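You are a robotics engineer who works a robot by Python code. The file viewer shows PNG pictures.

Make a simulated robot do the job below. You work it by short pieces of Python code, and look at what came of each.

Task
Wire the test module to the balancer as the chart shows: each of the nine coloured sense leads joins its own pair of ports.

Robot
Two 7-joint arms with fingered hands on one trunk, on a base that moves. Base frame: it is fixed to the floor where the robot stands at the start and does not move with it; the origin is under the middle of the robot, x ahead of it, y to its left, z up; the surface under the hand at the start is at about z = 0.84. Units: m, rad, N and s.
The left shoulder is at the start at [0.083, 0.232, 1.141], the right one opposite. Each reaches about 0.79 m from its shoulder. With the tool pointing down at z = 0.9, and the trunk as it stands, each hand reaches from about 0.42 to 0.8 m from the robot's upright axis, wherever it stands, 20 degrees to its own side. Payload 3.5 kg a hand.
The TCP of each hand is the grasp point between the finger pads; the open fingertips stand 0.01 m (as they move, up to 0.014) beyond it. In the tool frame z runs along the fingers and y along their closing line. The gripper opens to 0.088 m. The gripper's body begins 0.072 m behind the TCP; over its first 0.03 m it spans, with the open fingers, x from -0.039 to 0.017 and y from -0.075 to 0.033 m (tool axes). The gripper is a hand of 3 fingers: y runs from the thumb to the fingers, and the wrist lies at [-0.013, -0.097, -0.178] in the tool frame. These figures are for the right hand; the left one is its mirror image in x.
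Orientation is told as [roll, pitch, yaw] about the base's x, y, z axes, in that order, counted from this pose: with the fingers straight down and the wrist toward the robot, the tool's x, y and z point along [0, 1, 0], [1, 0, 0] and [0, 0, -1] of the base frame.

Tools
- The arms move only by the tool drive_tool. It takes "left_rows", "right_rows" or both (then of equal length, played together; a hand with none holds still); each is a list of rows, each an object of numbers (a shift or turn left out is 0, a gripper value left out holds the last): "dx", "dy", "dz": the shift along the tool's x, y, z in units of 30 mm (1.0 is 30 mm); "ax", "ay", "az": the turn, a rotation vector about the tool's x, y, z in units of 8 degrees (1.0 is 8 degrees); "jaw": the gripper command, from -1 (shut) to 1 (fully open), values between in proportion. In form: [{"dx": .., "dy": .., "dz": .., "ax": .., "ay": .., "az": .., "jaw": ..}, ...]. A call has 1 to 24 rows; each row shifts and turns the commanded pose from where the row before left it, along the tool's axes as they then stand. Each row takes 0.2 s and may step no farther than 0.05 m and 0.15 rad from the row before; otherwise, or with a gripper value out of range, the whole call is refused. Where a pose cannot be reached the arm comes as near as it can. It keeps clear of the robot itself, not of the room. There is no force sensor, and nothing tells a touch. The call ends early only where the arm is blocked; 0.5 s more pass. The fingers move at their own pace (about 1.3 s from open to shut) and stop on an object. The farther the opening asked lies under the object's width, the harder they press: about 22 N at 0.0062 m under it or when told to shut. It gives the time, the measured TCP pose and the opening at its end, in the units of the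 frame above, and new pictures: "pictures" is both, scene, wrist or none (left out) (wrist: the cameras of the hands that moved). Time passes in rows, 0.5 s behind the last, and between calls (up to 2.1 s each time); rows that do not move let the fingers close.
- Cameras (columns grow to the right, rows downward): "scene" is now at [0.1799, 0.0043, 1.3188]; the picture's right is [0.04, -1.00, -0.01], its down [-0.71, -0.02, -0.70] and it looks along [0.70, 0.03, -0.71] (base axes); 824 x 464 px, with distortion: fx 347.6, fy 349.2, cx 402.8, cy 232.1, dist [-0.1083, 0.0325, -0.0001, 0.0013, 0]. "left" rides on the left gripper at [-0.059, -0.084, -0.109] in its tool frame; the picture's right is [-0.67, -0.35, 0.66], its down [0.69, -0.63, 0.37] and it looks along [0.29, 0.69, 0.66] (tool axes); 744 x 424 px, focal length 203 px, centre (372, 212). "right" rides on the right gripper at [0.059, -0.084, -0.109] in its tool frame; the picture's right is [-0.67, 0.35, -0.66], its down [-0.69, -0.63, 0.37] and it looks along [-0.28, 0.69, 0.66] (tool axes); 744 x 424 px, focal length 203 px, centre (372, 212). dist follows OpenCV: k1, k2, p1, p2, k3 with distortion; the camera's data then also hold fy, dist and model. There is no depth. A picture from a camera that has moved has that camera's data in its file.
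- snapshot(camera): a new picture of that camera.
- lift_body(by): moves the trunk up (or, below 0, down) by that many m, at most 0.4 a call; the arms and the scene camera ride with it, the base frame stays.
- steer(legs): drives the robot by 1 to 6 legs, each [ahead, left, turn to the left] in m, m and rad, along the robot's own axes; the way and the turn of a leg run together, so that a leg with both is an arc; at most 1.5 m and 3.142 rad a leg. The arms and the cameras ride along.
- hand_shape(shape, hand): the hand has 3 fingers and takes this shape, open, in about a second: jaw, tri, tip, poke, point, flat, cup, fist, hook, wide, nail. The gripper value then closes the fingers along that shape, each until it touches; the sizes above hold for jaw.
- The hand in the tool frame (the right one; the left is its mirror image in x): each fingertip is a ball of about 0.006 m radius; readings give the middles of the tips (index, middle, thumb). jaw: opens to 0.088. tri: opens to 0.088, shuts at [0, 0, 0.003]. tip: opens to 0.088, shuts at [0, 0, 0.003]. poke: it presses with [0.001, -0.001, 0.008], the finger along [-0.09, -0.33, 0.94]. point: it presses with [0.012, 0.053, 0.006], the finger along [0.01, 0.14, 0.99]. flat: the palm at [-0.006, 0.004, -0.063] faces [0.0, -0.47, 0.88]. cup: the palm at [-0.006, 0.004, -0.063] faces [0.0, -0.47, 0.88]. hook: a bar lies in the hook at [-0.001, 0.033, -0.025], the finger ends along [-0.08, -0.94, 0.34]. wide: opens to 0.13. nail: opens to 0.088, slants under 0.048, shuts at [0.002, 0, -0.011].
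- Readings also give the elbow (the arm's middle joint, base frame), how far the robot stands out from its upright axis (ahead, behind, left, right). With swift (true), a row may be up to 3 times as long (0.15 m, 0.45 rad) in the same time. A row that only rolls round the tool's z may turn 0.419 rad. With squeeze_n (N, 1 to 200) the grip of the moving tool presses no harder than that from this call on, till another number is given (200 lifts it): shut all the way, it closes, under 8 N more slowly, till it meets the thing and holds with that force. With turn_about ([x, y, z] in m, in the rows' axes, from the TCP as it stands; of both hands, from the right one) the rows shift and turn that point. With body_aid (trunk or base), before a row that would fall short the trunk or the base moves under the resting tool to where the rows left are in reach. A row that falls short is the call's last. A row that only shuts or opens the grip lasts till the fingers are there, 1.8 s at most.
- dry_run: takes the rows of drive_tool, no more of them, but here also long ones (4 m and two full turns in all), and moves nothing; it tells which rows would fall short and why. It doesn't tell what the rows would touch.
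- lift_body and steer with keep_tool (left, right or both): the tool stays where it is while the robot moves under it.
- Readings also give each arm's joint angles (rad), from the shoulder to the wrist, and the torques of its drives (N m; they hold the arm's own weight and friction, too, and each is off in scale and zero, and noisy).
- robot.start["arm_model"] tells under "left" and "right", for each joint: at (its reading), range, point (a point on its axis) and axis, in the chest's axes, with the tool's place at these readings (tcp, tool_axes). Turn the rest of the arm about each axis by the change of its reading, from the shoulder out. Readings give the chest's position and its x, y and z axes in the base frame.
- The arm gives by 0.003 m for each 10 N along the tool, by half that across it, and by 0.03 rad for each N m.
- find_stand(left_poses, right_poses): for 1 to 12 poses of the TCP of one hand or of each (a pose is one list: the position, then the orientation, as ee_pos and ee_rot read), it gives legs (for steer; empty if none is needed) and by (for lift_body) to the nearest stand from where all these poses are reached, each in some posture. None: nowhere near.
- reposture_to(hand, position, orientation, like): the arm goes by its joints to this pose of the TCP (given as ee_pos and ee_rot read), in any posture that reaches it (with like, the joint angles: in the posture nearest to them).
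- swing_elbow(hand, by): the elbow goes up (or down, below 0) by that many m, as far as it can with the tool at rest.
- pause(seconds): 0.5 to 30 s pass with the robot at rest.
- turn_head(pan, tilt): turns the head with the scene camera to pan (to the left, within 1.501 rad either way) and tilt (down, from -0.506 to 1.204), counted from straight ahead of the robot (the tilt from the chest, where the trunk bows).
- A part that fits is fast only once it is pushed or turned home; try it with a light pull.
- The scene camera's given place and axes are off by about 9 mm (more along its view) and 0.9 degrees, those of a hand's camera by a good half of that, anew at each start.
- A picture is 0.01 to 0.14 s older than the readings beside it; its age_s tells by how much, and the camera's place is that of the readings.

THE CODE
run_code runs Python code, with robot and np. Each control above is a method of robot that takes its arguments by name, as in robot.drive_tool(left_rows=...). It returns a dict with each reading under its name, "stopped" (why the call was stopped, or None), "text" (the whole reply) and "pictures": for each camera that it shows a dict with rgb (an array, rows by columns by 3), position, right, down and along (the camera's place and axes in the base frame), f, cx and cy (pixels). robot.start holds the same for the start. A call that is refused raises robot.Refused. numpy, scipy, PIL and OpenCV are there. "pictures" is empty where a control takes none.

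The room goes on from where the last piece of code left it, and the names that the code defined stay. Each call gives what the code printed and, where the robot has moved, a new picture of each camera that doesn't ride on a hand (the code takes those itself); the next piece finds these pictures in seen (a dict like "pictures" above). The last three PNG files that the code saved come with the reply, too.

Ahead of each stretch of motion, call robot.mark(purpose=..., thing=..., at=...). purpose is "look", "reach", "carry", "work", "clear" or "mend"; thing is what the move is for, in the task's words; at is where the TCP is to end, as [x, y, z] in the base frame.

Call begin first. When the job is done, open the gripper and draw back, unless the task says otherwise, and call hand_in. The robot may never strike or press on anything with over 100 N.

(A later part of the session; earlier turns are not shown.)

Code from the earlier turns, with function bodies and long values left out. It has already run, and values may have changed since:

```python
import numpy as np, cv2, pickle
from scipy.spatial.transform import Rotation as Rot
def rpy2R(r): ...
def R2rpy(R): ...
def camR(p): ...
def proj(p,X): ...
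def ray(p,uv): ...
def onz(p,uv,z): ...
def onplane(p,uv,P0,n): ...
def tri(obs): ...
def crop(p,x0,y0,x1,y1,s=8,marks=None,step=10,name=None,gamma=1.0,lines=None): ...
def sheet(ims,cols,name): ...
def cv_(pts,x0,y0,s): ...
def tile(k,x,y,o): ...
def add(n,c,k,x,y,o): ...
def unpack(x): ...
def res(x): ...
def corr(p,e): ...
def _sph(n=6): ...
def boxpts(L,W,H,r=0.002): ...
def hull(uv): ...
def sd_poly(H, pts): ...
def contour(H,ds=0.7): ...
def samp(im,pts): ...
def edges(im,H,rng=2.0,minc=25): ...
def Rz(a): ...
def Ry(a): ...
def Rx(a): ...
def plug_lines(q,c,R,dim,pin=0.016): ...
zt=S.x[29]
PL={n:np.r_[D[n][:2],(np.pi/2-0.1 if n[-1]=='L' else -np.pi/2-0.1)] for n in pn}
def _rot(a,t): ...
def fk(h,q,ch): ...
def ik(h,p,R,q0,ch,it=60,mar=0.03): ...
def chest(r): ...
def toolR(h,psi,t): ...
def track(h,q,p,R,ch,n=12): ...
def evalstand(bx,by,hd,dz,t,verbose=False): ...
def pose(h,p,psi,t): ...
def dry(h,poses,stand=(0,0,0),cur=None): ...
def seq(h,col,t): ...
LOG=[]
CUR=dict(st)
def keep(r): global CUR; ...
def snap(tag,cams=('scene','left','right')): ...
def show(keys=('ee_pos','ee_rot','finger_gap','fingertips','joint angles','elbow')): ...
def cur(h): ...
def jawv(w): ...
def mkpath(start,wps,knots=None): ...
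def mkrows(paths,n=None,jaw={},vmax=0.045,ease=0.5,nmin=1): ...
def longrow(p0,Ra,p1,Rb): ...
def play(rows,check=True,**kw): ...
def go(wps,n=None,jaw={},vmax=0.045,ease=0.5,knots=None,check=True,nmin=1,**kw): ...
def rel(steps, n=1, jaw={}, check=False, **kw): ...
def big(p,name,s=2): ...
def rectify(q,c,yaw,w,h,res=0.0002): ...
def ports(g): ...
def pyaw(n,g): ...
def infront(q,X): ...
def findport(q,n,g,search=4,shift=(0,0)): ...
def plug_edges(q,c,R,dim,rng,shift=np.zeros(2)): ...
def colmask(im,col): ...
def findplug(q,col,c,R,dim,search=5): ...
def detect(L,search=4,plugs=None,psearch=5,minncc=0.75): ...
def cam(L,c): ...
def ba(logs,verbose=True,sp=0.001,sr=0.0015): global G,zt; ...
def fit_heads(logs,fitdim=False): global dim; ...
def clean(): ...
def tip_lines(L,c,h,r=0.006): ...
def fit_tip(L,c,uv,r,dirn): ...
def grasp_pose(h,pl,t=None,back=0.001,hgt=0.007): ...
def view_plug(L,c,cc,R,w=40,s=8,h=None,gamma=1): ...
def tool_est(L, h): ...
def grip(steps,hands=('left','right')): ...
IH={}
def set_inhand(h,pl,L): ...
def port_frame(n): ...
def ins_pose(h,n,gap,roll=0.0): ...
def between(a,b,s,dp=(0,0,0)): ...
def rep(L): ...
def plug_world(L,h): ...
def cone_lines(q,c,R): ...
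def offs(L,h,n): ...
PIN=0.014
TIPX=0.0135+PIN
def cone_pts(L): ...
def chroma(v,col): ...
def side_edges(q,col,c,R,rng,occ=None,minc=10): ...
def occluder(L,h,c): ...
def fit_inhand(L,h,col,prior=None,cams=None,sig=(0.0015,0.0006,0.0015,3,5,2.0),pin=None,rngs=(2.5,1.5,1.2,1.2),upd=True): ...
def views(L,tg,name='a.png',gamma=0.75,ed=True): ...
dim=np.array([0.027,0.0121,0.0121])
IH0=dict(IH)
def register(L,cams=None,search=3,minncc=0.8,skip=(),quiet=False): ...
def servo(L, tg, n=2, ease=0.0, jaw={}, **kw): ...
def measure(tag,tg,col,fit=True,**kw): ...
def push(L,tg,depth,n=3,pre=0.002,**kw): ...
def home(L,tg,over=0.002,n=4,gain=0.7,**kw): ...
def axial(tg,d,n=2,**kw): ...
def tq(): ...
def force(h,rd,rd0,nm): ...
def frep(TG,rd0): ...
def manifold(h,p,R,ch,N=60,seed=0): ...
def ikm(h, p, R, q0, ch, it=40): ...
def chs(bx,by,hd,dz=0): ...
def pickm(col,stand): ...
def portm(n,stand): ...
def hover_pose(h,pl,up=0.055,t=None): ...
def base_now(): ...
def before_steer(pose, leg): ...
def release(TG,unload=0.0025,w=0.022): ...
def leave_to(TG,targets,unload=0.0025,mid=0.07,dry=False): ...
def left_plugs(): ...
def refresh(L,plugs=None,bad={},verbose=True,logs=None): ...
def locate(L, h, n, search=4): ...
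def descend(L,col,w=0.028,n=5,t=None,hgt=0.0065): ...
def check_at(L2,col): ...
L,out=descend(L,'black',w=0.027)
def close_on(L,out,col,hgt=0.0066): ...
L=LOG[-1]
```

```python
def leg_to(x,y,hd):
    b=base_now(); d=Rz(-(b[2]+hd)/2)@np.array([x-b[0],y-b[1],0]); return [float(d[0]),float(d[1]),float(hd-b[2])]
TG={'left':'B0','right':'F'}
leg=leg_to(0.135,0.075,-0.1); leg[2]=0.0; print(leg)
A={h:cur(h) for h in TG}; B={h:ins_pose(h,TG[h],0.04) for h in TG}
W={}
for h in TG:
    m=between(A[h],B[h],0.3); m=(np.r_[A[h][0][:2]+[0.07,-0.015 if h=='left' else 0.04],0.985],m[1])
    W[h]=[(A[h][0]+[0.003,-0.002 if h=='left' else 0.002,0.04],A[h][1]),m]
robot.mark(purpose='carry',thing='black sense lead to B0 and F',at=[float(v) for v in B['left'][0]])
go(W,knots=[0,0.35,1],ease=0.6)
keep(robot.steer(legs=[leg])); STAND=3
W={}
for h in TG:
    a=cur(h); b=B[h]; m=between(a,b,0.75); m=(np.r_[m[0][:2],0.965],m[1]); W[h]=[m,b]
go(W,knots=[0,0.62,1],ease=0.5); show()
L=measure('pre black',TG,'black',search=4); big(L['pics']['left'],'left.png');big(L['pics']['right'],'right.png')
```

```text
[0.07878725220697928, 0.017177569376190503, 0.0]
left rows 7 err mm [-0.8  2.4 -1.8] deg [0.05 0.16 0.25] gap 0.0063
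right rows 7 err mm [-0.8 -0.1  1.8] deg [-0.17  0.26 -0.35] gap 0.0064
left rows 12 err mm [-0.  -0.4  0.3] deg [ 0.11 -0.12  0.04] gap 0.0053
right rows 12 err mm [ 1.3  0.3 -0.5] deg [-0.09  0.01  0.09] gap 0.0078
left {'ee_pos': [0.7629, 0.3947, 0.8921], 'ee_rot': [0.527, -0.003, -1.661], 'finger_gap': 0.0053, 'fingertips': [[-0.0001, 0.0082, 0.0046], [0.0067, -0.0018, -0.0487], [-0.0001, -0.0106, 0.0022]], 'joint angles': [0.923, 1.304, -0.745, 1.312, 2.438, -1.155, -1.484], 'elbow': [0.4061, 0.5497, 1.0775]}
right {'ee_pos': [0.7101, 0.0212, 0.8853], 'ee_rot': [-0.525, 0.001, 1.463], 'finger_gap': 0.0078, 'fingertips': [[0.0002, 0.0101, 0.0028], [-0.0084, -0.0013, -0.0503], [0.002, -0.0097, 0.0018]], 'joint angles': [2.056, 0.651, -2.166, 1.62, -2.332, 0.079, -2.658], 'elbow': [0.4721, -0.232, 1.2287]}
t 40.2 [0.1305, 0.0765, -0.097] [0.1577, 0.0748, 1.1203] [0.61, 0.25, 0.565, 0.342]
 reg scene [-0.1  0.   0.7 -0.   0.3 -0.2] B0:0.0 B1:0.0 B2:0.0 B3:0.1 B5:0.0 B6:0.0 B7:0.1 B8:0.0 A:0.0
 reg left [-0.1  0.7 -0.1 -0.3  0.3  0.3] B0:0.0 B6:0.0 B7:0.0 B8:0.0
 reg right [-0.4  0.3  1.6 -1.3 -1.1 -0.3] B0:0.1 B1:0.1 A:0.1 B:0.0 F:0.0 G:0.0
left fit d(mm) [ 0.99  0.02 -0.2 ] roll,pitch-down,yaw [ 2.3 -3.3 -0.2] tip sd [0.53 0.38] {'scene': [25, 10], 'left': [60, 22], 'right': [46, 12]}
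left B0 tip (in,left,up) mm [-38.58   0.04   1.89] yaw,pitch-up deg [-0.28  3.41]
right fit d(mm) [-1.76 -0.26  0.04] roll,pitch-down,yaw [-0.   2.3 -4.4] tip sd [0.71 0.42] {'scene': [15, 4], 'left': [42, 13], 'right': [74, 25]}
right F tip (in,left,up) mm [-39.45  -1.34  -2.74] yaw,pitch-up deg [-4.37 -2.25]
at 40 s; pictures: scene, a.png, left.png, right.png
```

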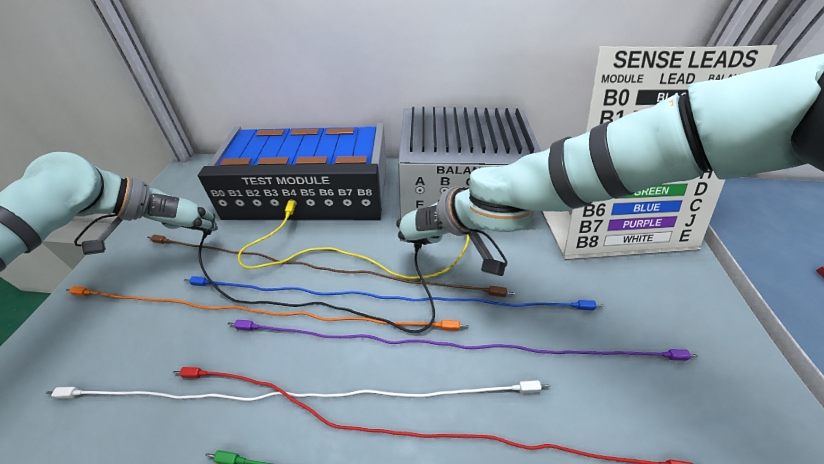

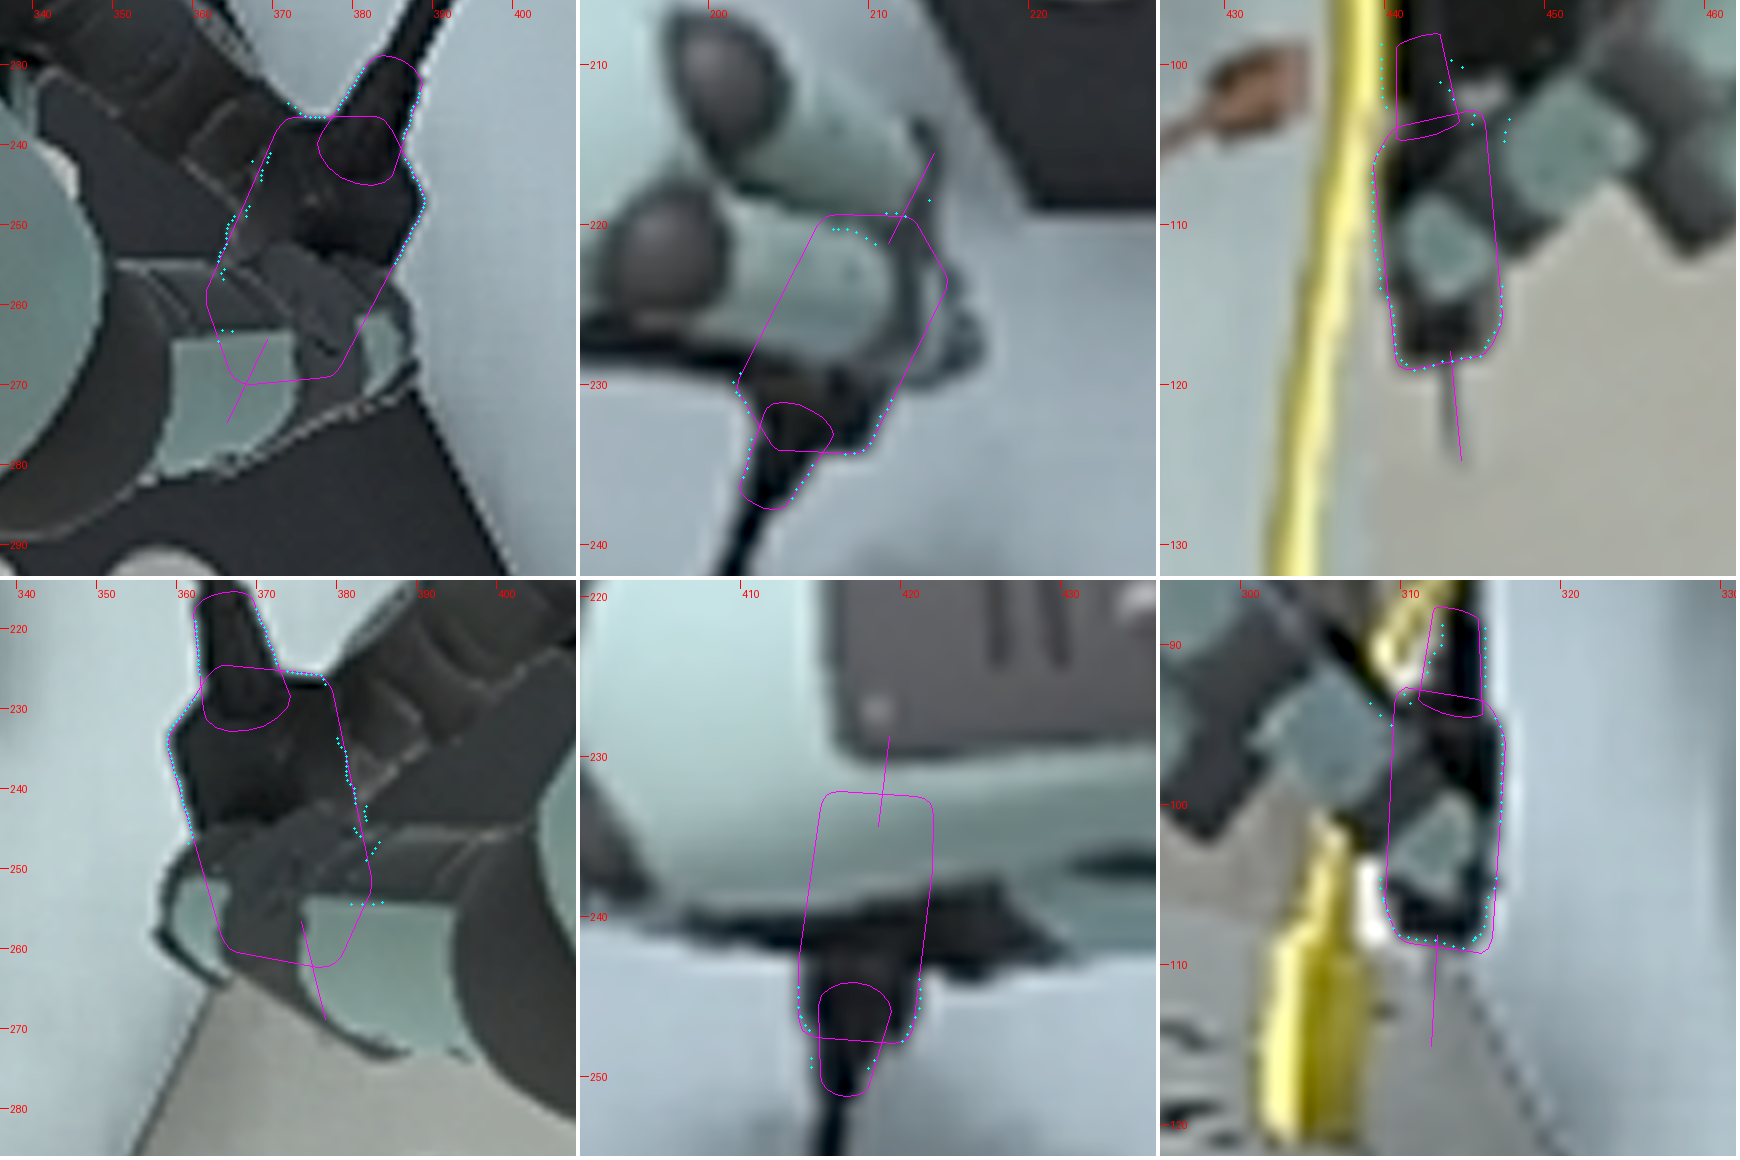

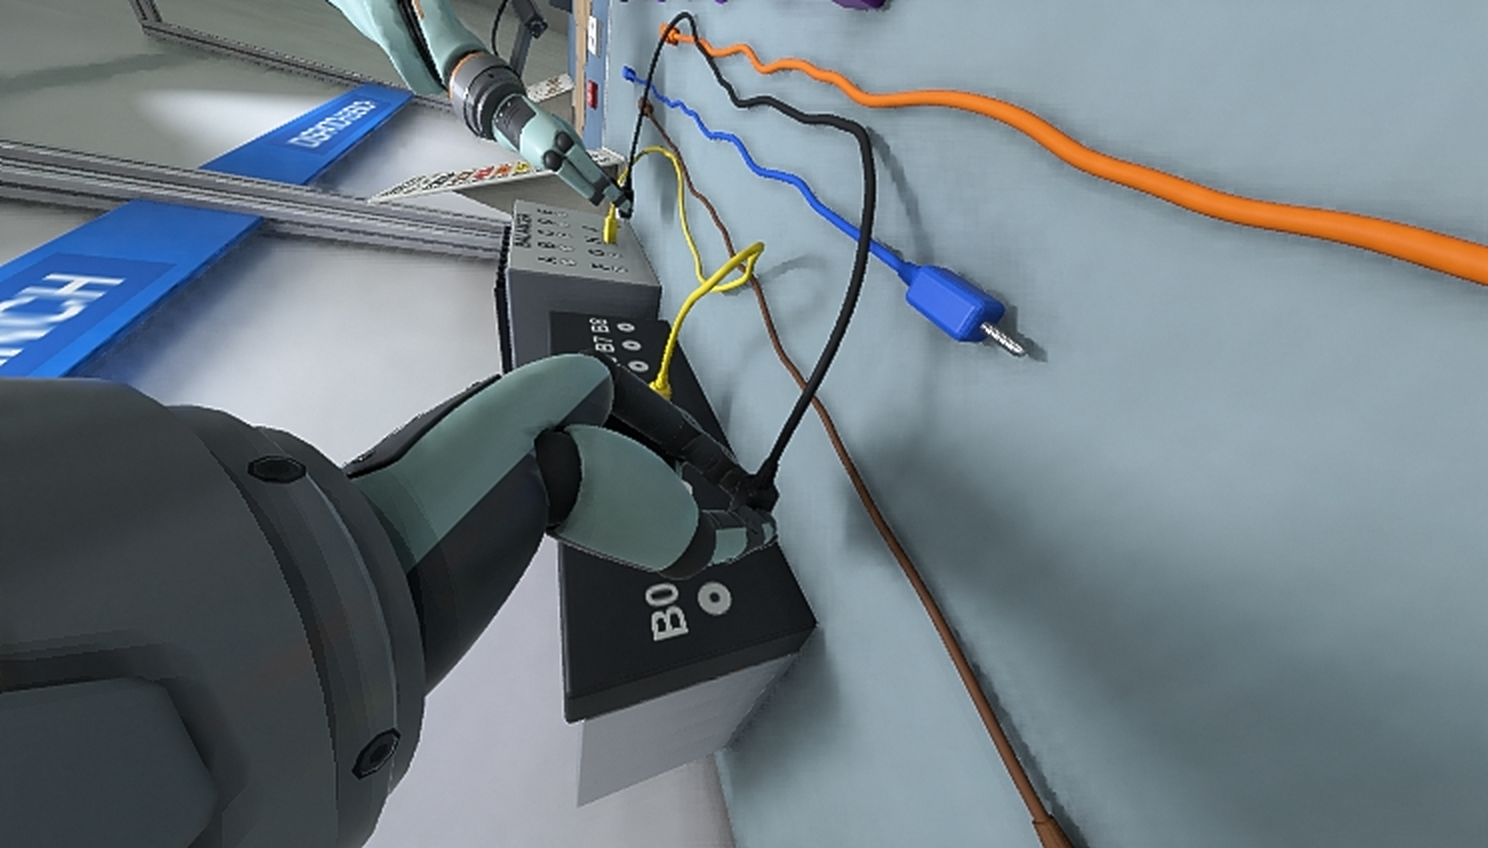

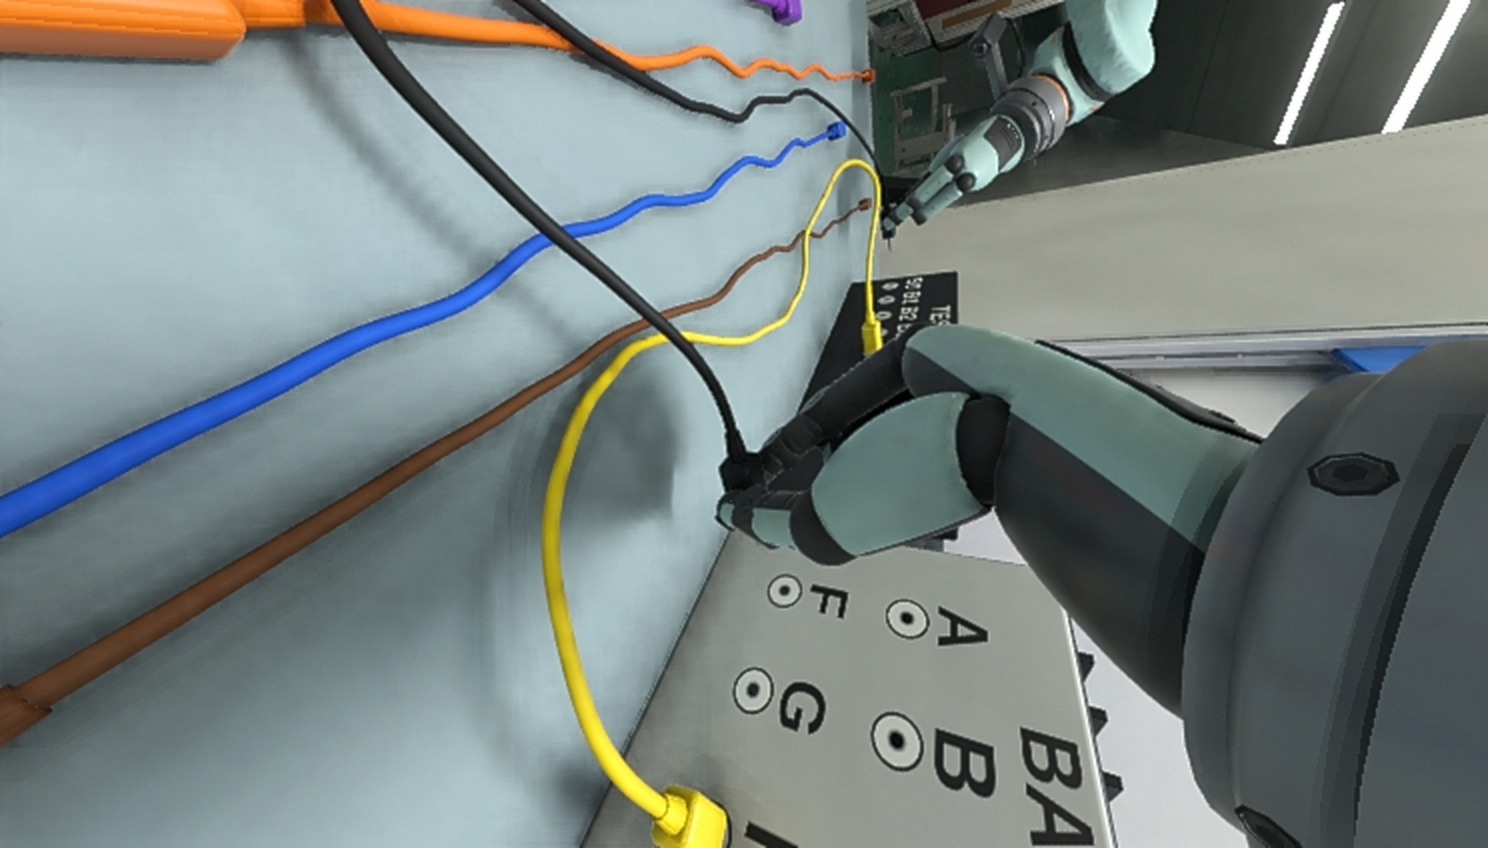

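```python
robot.mark(purpose='work',thing='plug the black lead into B0 and F',at=[float(v) for v in ins_pose('left','B0',-PIN)[0]])
IH0=dict(IH)
servo(L,{h:ins_pose(h,TG[h],0.003) for h in TG},n=3,ease=0.7)
L=measure('near black',TG,'black',skip=('B0','F'))
```

```text
reg scene [ 0.  -0.2  0.2  0.1  0.2 -0.3] B1:0.0 B2:0.0 B3:0.0 B5:0.0 B6:0.0 B7:0.0 B8:0.0
 reg left [-0.   0.2  0.2 -0.1  0.3  0.3] B1:0.1 B6:0.0 B7:0.0 B8:0.0
 reg right [ 0.1  0.3  1.4 -0.6  0.5  0.3] B1:0.1 B5:0.0 A:0.1 B:0.1 G:0.1
left fit d(mm) [-0.58  0.08 -0.84] roll,pitch-down,yaw [-0.7  1.1  0.1] tip sd [0.62 0.43] {'scene': [20, 6], 'left': [64, 21], 'right': [44, 7]}
left B0 tip (in,left,up) mm [-5.74  0.21 -1.55] yaw,pitch-up deg [ 0.07 -1.28]
right fit d(mm) [ 1.2  -0.64  0.7 ] roll,pitch-down,yaw [-0.3 -4.   2.8] tip sd [0.68 0.46] {'scene': [11, 5], 'left': [36, 14], 'right': [71, 25]}
right F tip (in,left,up) mm [-3.28  1.22  5.34] yaw,pitch-up deg [2.84 4.31]
at 42 s; pictures: scene, a.png
```

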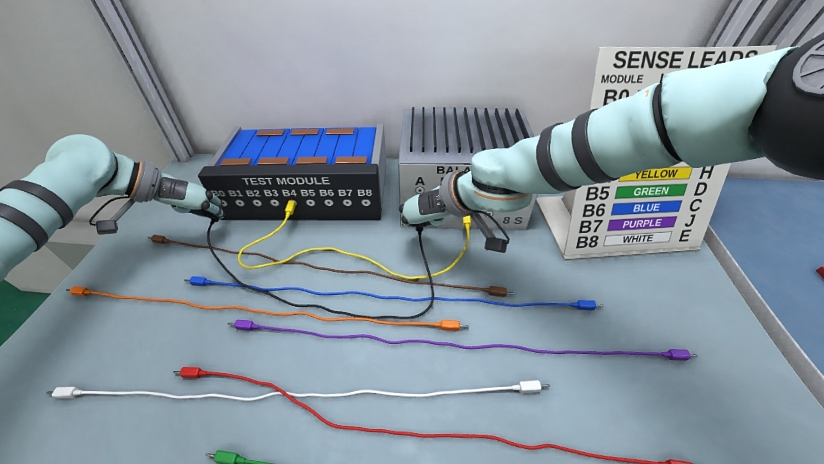

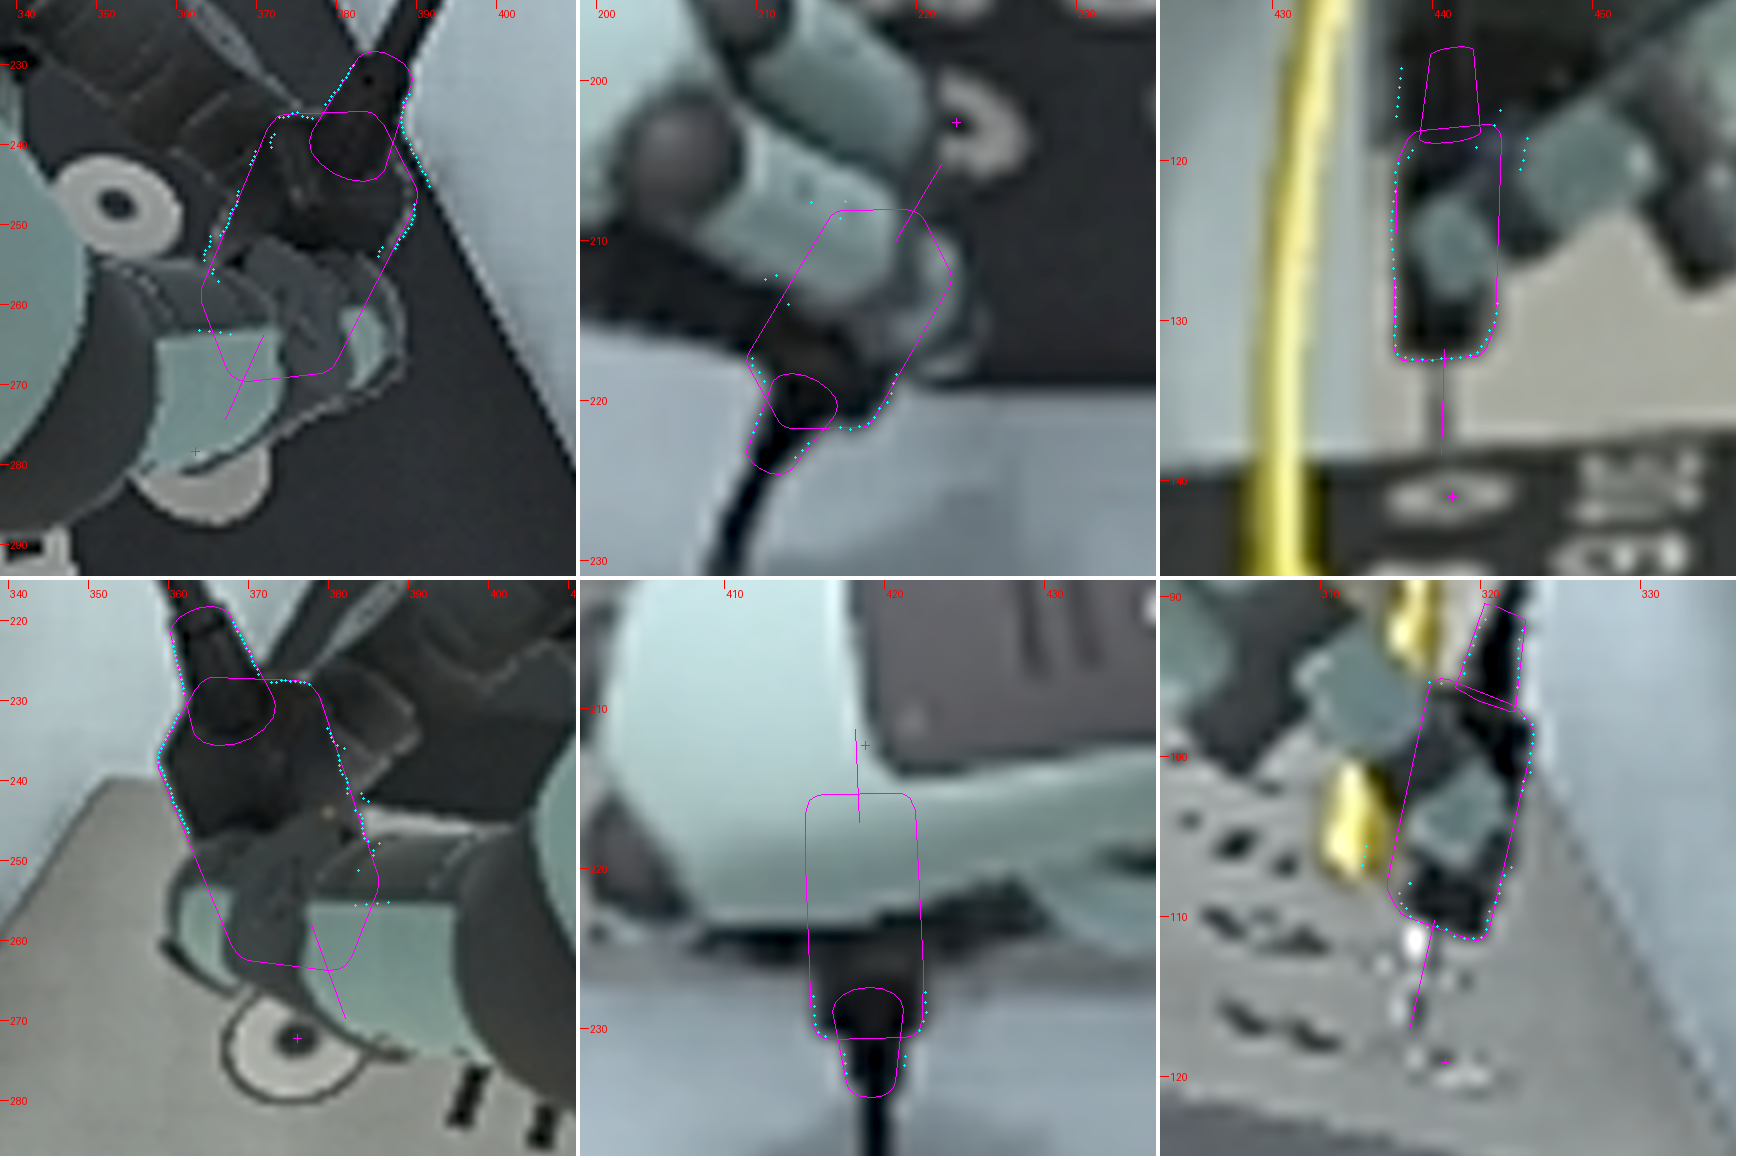

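```python
BIAS={'left':np.array([0,-0.0005,0.0004]),'right':np.array([0,0.0005,0.0004])}
def aim(L,TG,gap=0.0025,n=2,rg=0.7,**kw):
    T={}
    for h,nm in TG.items():
        p,R=tool_est(L,h); c,Rn=port_frame(nm); cc,Rp=plug_world(L,h)
        v=np.cross(Rp[:,0],Rn[:,0])*rg; R2=Rot.from_rotvec(v).as_matrix()@R
        tip_t=IH[h][0]+IH[h][1][:,0]*TIPX
        T[h]=(c+Rn@(BIAS[h]+[-gap,0,0])-R2@tip_t,R2)
    return servo(L,T,n=n,ease=0.5 if n>2 else 0,**kw)
IH0=dict(IH)
aim(L,TG)
L=measure('near2 black',TG,'black',skip=('B0','F'))
```

```text
reg scene [-0.1 -0.2  0.3  0.1  0.1 -0.5] B1:0.1 B2:0.0 B3:0.0 B5:0.0 B6:0.0 B7:0.0 B8:0.1
 reg left [-0.1  0.5  0.8 -0.8 -0.4 -0.6] B1:0.1 B5:0.1 B6:0.1 B7:0.0 B8:0.0
 reg right [-1.2 -0.8  0.8 -0.4  0.7  0.8] B1:0.1 B5:0.1 A:0.1 B:0.1 G:0.1
left fit d(mm) [-0.62  0.4   0.81] roll,pitch-down,yaw [-1.3  0.1 -0. ] tip sd [0.63 0.46] {'scene': [20, 6], 'left': [62, 20], 'right': [45, 8]}
left B0 tip (in,left,up) mm [-1.87 -0.39  1.  ] yaw,pitch-up deg [-0.1  -0.64]
right fit d(mm) [-0.42 -0.01  0.07] roll,pitch-down,yaw [-2.5  0.1  0.1] tip sd [0.64 0.42] {'scene': [19, 4], 'left': [37, 13], 'right': [73, 25]}
right F tip (in,left,up) mm [-3.    0.45 -0.06] yaw,pitch-up deg [0.86 1.05]
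at 42 s; pictures: scene, a.png
```

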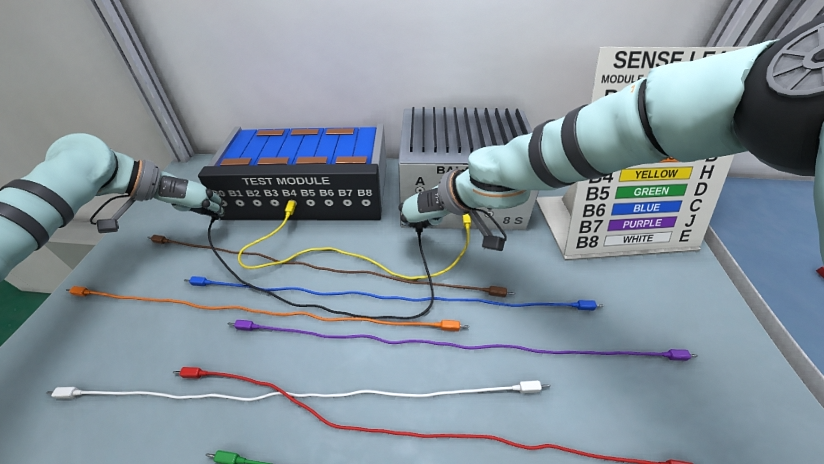

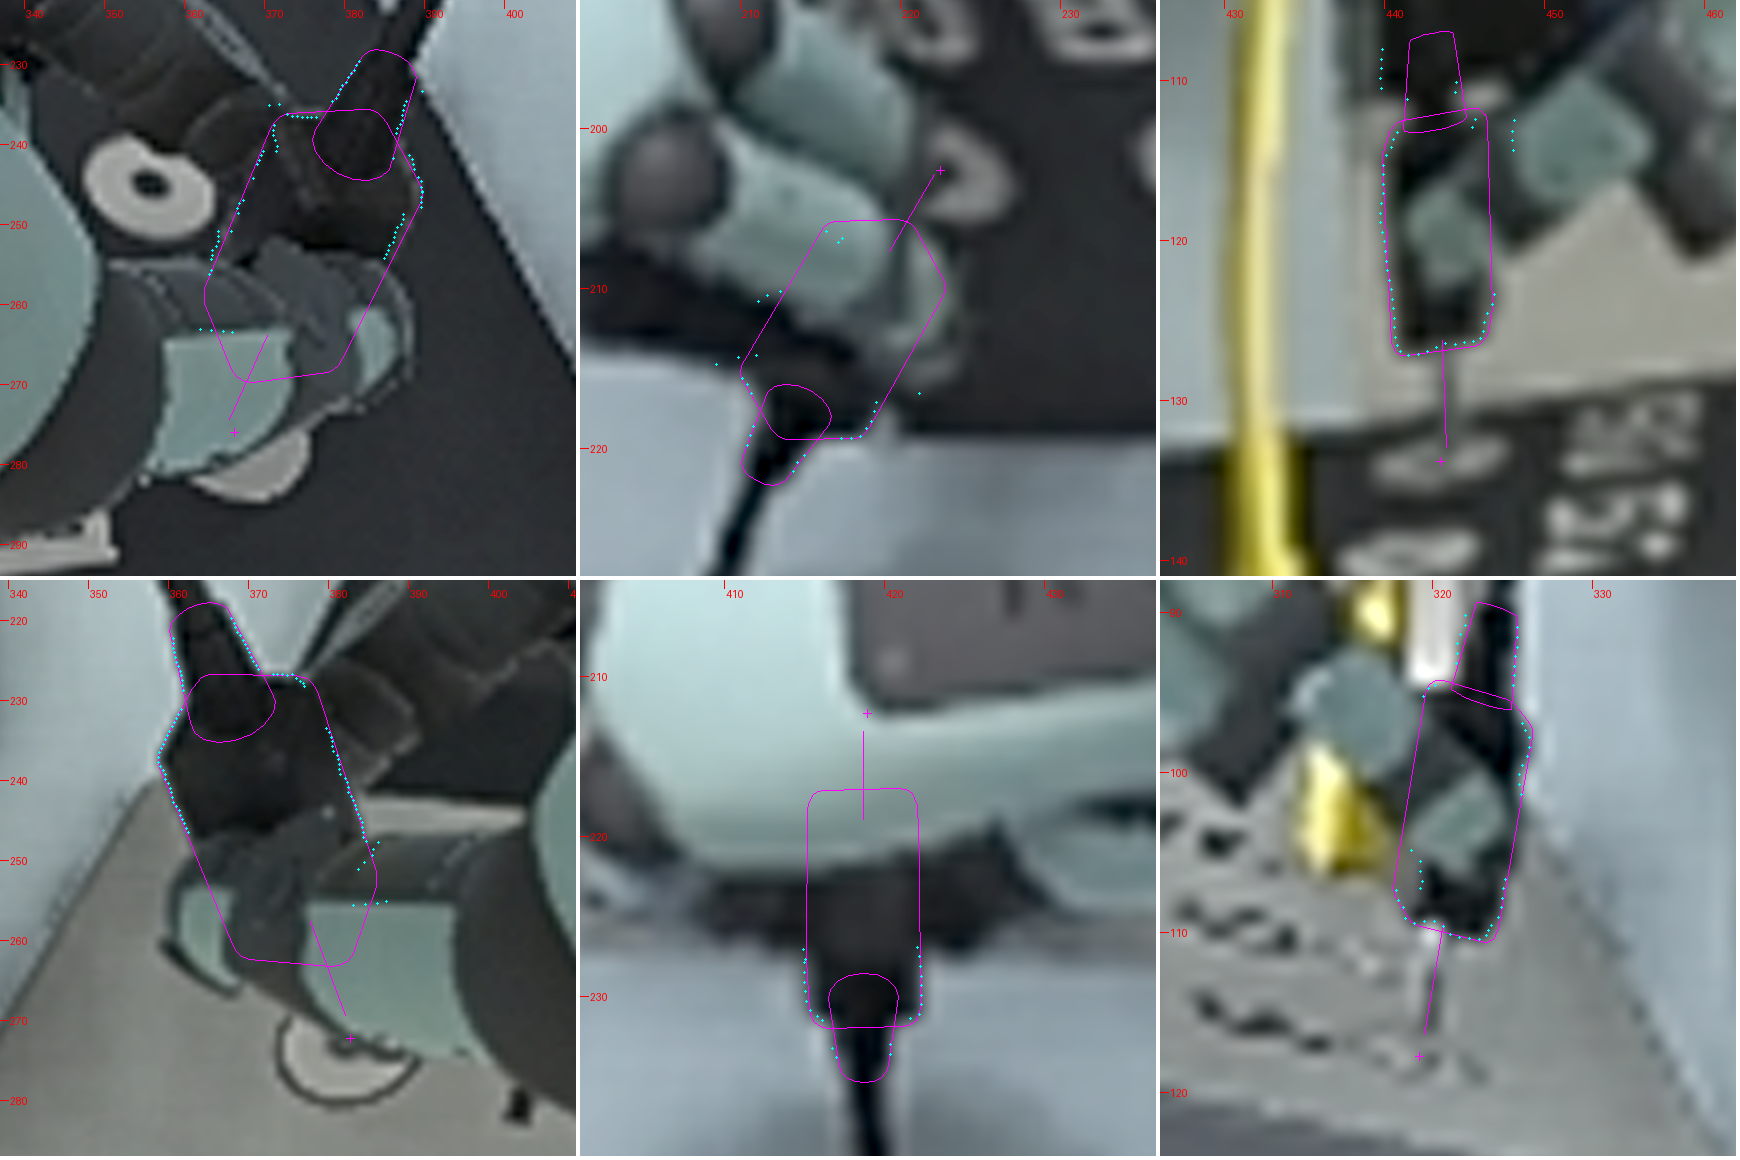

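```python
def push(L,tg,depth,n=2,pre=0.0015,**kw):
    rows={}
    for h,nm in tg.items():
        p,R=tool_est(L,h); cc,Rp=plug_world(L,h); c,Rn=port_frame(nm); tip=Rn.T@(cc+Rp[:,0]*TIPX-c)-BIAS[h]
        x1=max(tip[0],-pre); d1=Rn@np.array([x1-tip[0],-tip[1],-tip[2]]); d2=Rn[:,0]*(depth-x1)/n
        mk=lambda d:dict(zip(('dx','dy','dz'),map(float,R.T@d/0.03)))
        rows[h+'_rows']=[mk(d1)]+[mk(d2) for i in range(n)]
    return play(rows,False,**kw)
RD0=dict(CUR); IH0=dict(IH)
push(L,TG,0.005,n=3); frep(TG,RD0)
L=measure('in black',TG,'black',skip=('B0','F'))
```

```text
left F [ 1.2 -2.7 -1.8] tcp [-25.8   1.2   3.1] gap 0.0059
right F [ 2.  -0.1 -0.1] tcp [-25.2   1.1   1. ] gap 0.0075
 reg scene [-0.3 -0.1  0.3  0.1 -0.  -0.7] B1:0.1 B2:0.0 B3:0.0 B5:0.0 B6:0.0 B7:0.1 B8:0.0
 reg left [-1.7 -1.5 -0.   0.3 -0.3  0.2] B3:0.1 B6:0.0 B7:0.0 B8:0.0
 reg right [ 0.1  0.1  0.2 -0.7  0.8  0.7] B1:0.0 B5:0.0 B6:0.6 A:0.1 B:0.0 G:0.1
left fit d(mm) [ 0.27 -0.65 -0.85] roll,pitch-down,yaw [2.1 2.6 2.3] tip sd [0.7  0.45] {'scene': [17, 5], 'left': [62, 22], 'right': [44, 5]}
left B0 tip (in,left,up) mm [ 3.41  0.47 -1.26] yaw,pitch-up deg [ 2.3  -3.29]
right fit d(mm) [-0.25  0.08  0.02] roll,pitch-down,yaw [-0.4 -1.  -0.5] tip sd [0.6  0.35] {'scene': [17, 4], 'left': [38, 13], 'right': [72, 26]}
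right F tip (in,left,up) mm [ 3.94  0.49 -0.29] yaw,pitch-up deg [0.39 2.14]
at 44 s; pictures: scene, a.png
```

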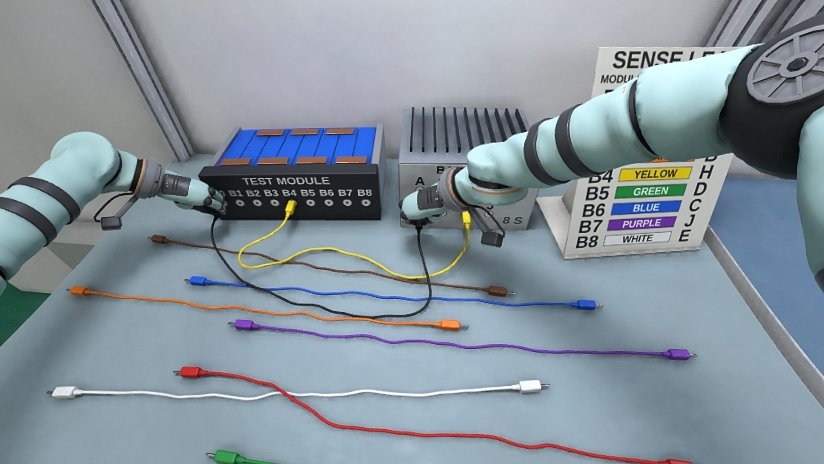

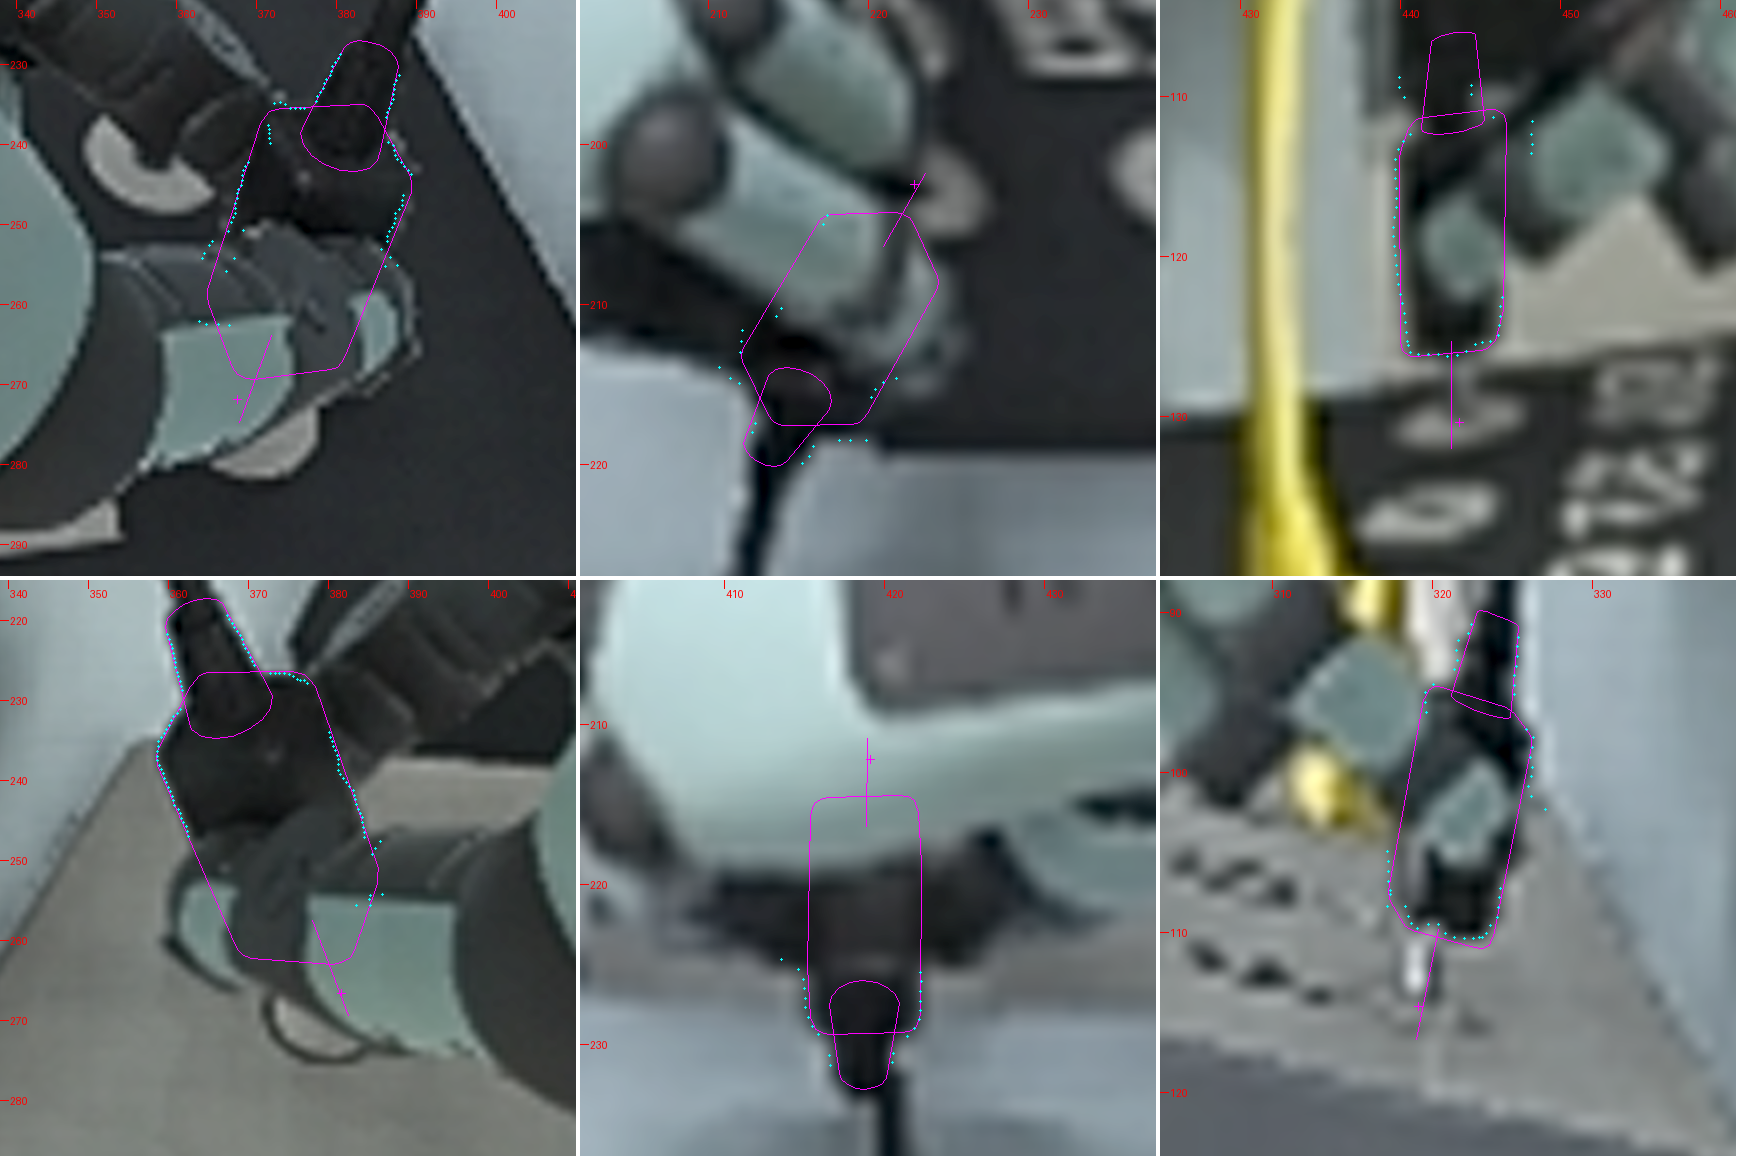

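```python
home(L,TG,0.009,n=6,gain=0.5); frep(TG,RD0)
L=measure('home black',TG,'black',skip=('B0','F'))
```

```text
left F [15.9  2.6  0.9] tcp [-13.5  -1.2   6.2] gap 0.0051
right F [10.  -3.6  1.2] tcp [-12.6  -0.    3.3] gap 0.0063
 reg scene [-0.  -0.   0.4  0.  -0.1 -0.1] B1:0.0 B2:0.0 B3:0.1 B5:0.0 B6:0.0 B7:0.1 B8:0.0 J:0.0
 reg left [-0.8  0.7 -0.3  0.2  0.2  0.6] B2:0.1 B3:0.0 B6:0.1 B7:0.0 B8:0.0
 reg right [-0.  -0.8  1.  -0.4 -0.3 -0. ] B1:0.1 B5:0.0 B6:0.0 B:0.2 G:0.0
left fit d(mm) [ 2.23 -0.72 -1.72] roll,pitch-down,yaw [-1.  -2.4  2. ] tip sd [0.81 0.71] {'scene': [11, 1], 'left': [49, 5], 'right': [38, 7]}
left B0 tip (in,left,up) mm [18.91 -0.47  2.49] yaw,pitch-up deg [1.65 1.58]
right fit d(mm) [-2.47  0.42 -0.16] roll,pitch-down,yaw [ 1.6  1.5 -1.5] tip sd [0.65 0.39] {'scene': [19, 4], 'left': [39, 14], 'right': [73, 26]}
right F tip (in,left,up) mm [13.9   0.31 -0.15] yaw,pitch-up deg [-0.38 -0.57]
at 46 s; pictures: scene, a.png
```

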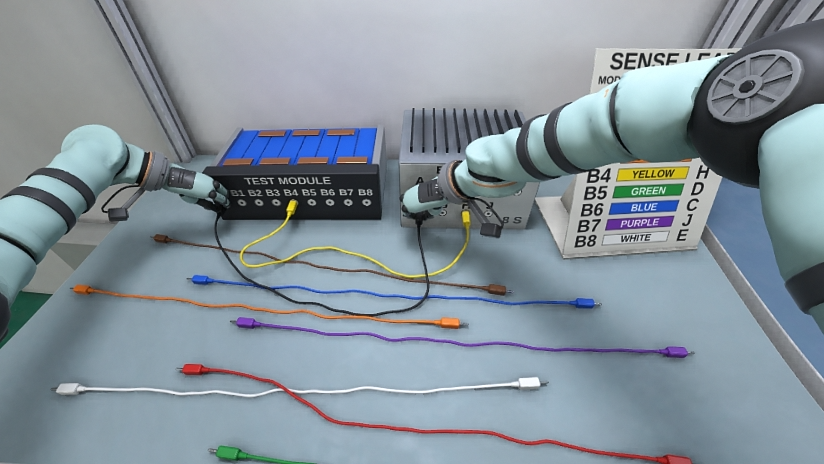

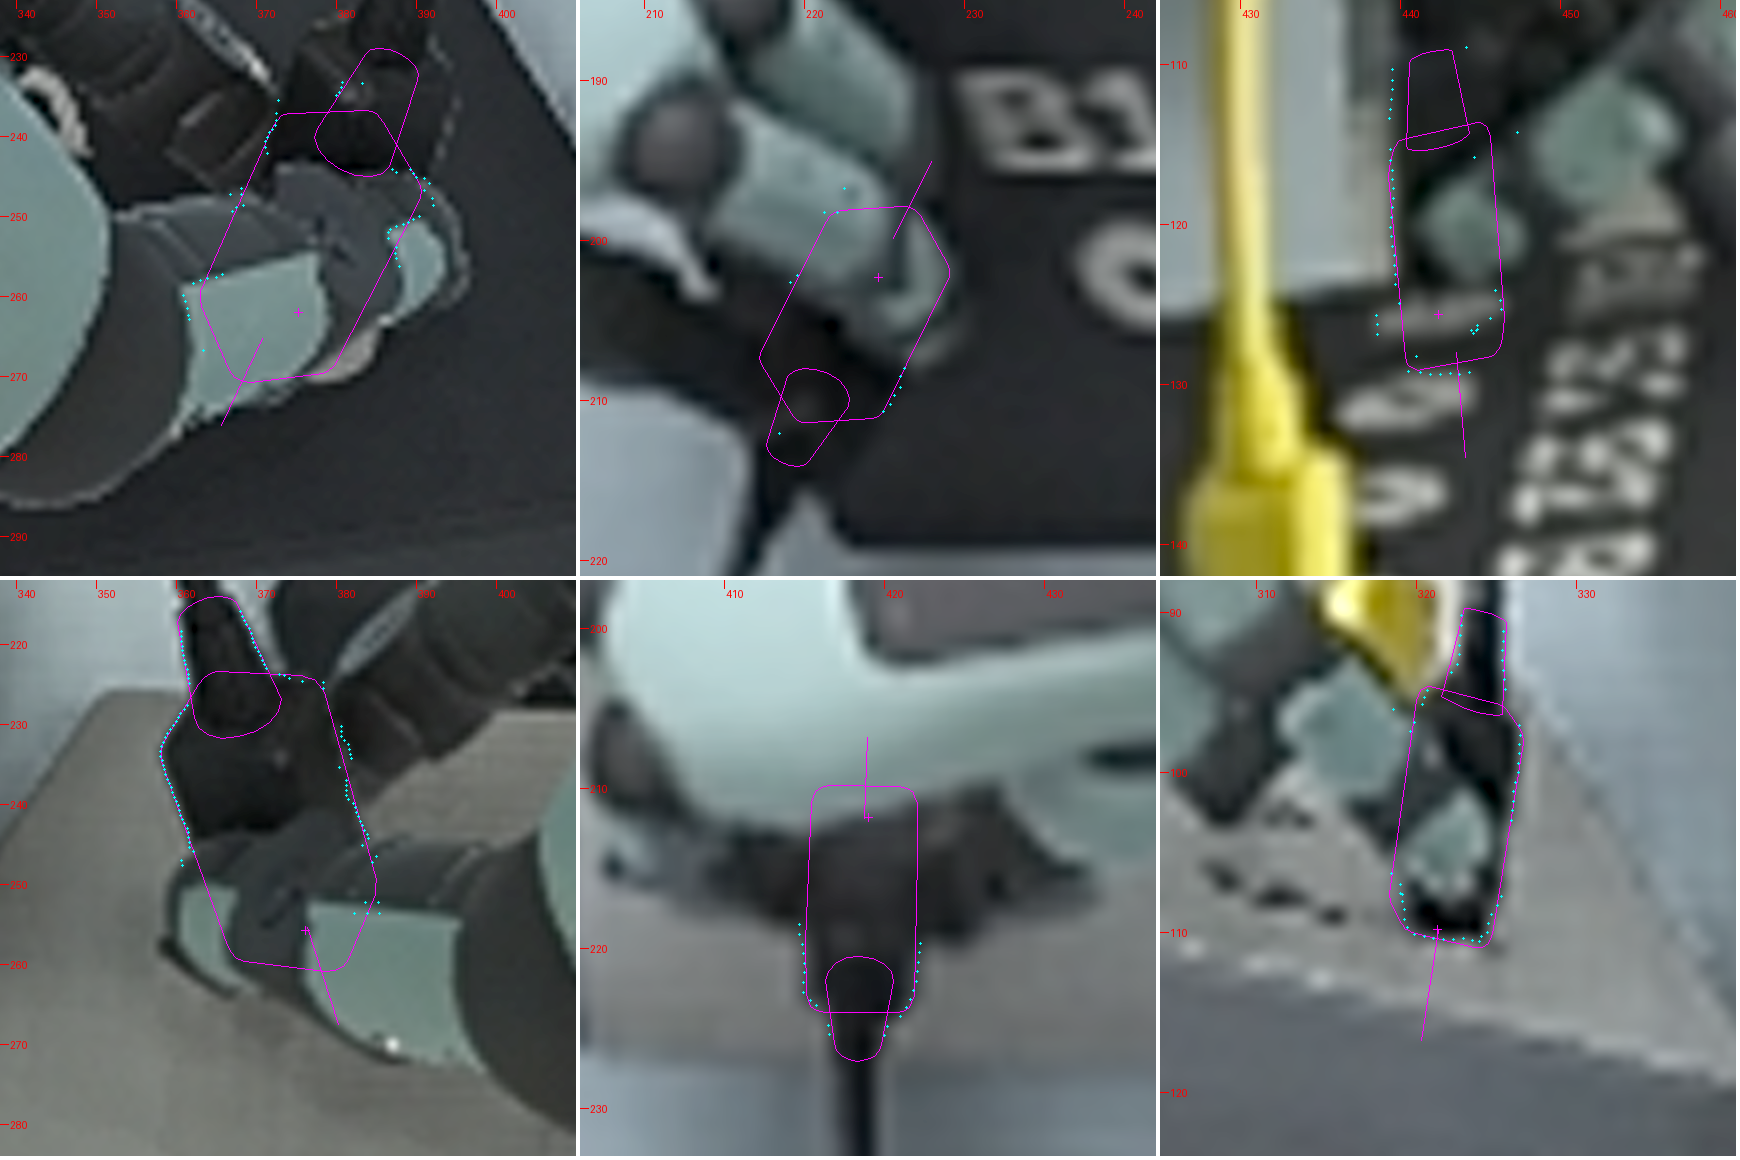

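```python
show(('ee_pos','ee_rot','finger_gap','fingertips','joint angles','joint torques'))
def stretch(p,lo=10,hi=110):
    q=dict(p); q['rgb']=np.clip((p['rgb'].astype(float)-lo)/(hi-lo)*255,0,255).astype(np.uint8); return q
def seated(n,d=0.0):
    c,Rn=port_frame(n); return c-Rn[:,0]*(0.0135+d),Rn
def seat_views(L,n,cams,d=0.0,lo=10,hi=110,w=(30,15,15),lines=True):
    ims=[];cc,R=seated(n,d)
    for c,ww in zip(cams,w):
        q=cam(L,c);u,v=proj(q,cc)[0]
        ims.append(crop(stretch(q,lo,hi),u-ww,v-ww,u+ww,v+ww,300//ww,lines=plug_lines(q,cc,R,dim,PIN)+cone_lines(q,cc,R) if lines else None))
    return ims
sheet(seat_views(L,'B0',('left','scene','right'))+seat_views(L,'B0',('left','scene','right'),lines=False),3,'a.png')
```

```text
left {'ee_pos': [0.8191, 0.3888, 0.8948], 'ee_rot': [0.475, -0.047, -1.664], 'finger_gap': 0.0051, 'fingertips': [[-0.0011, 0.009, 0.0039], [0.0067, -0.0018, -0.0487], [-0.0092, -0.0087, 0.0026]], 'joint angles': [1.173, 1.026, -0.78, 0.771, 2.496, -1.454, -1.517], 'joint torques': [19.3, 7.49, 8.66, -0.19, 0.13, 2.26, -0.63]}
right {'ee_pos': [0.7659, 0.0145, 0.8859], 'ee_rot': [-0.512, -0.004, 1.508], 'finger_gap': 0.0063, 'fingertips': [[0.0, 0.0091, 0.0023], [-0.0084, -0.0013, -0.0503], [0.0029, -0.0096, 0.0019]], 'joint angles': [2.1, 0.435, -2.443, 1.246, -2.229, -0.361, -2.346], 'joint torques': [12.86, 11.69, -0.35, -6.91, 0.09, 1.48, -0.49]}
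t 46.1 [0.1305, 0.0761, -0.097] [0.1502, 0.0748, 1.1212] [0.665, 0.25, 0.531, 0.296]
at 46 s; pictures: a.png
```

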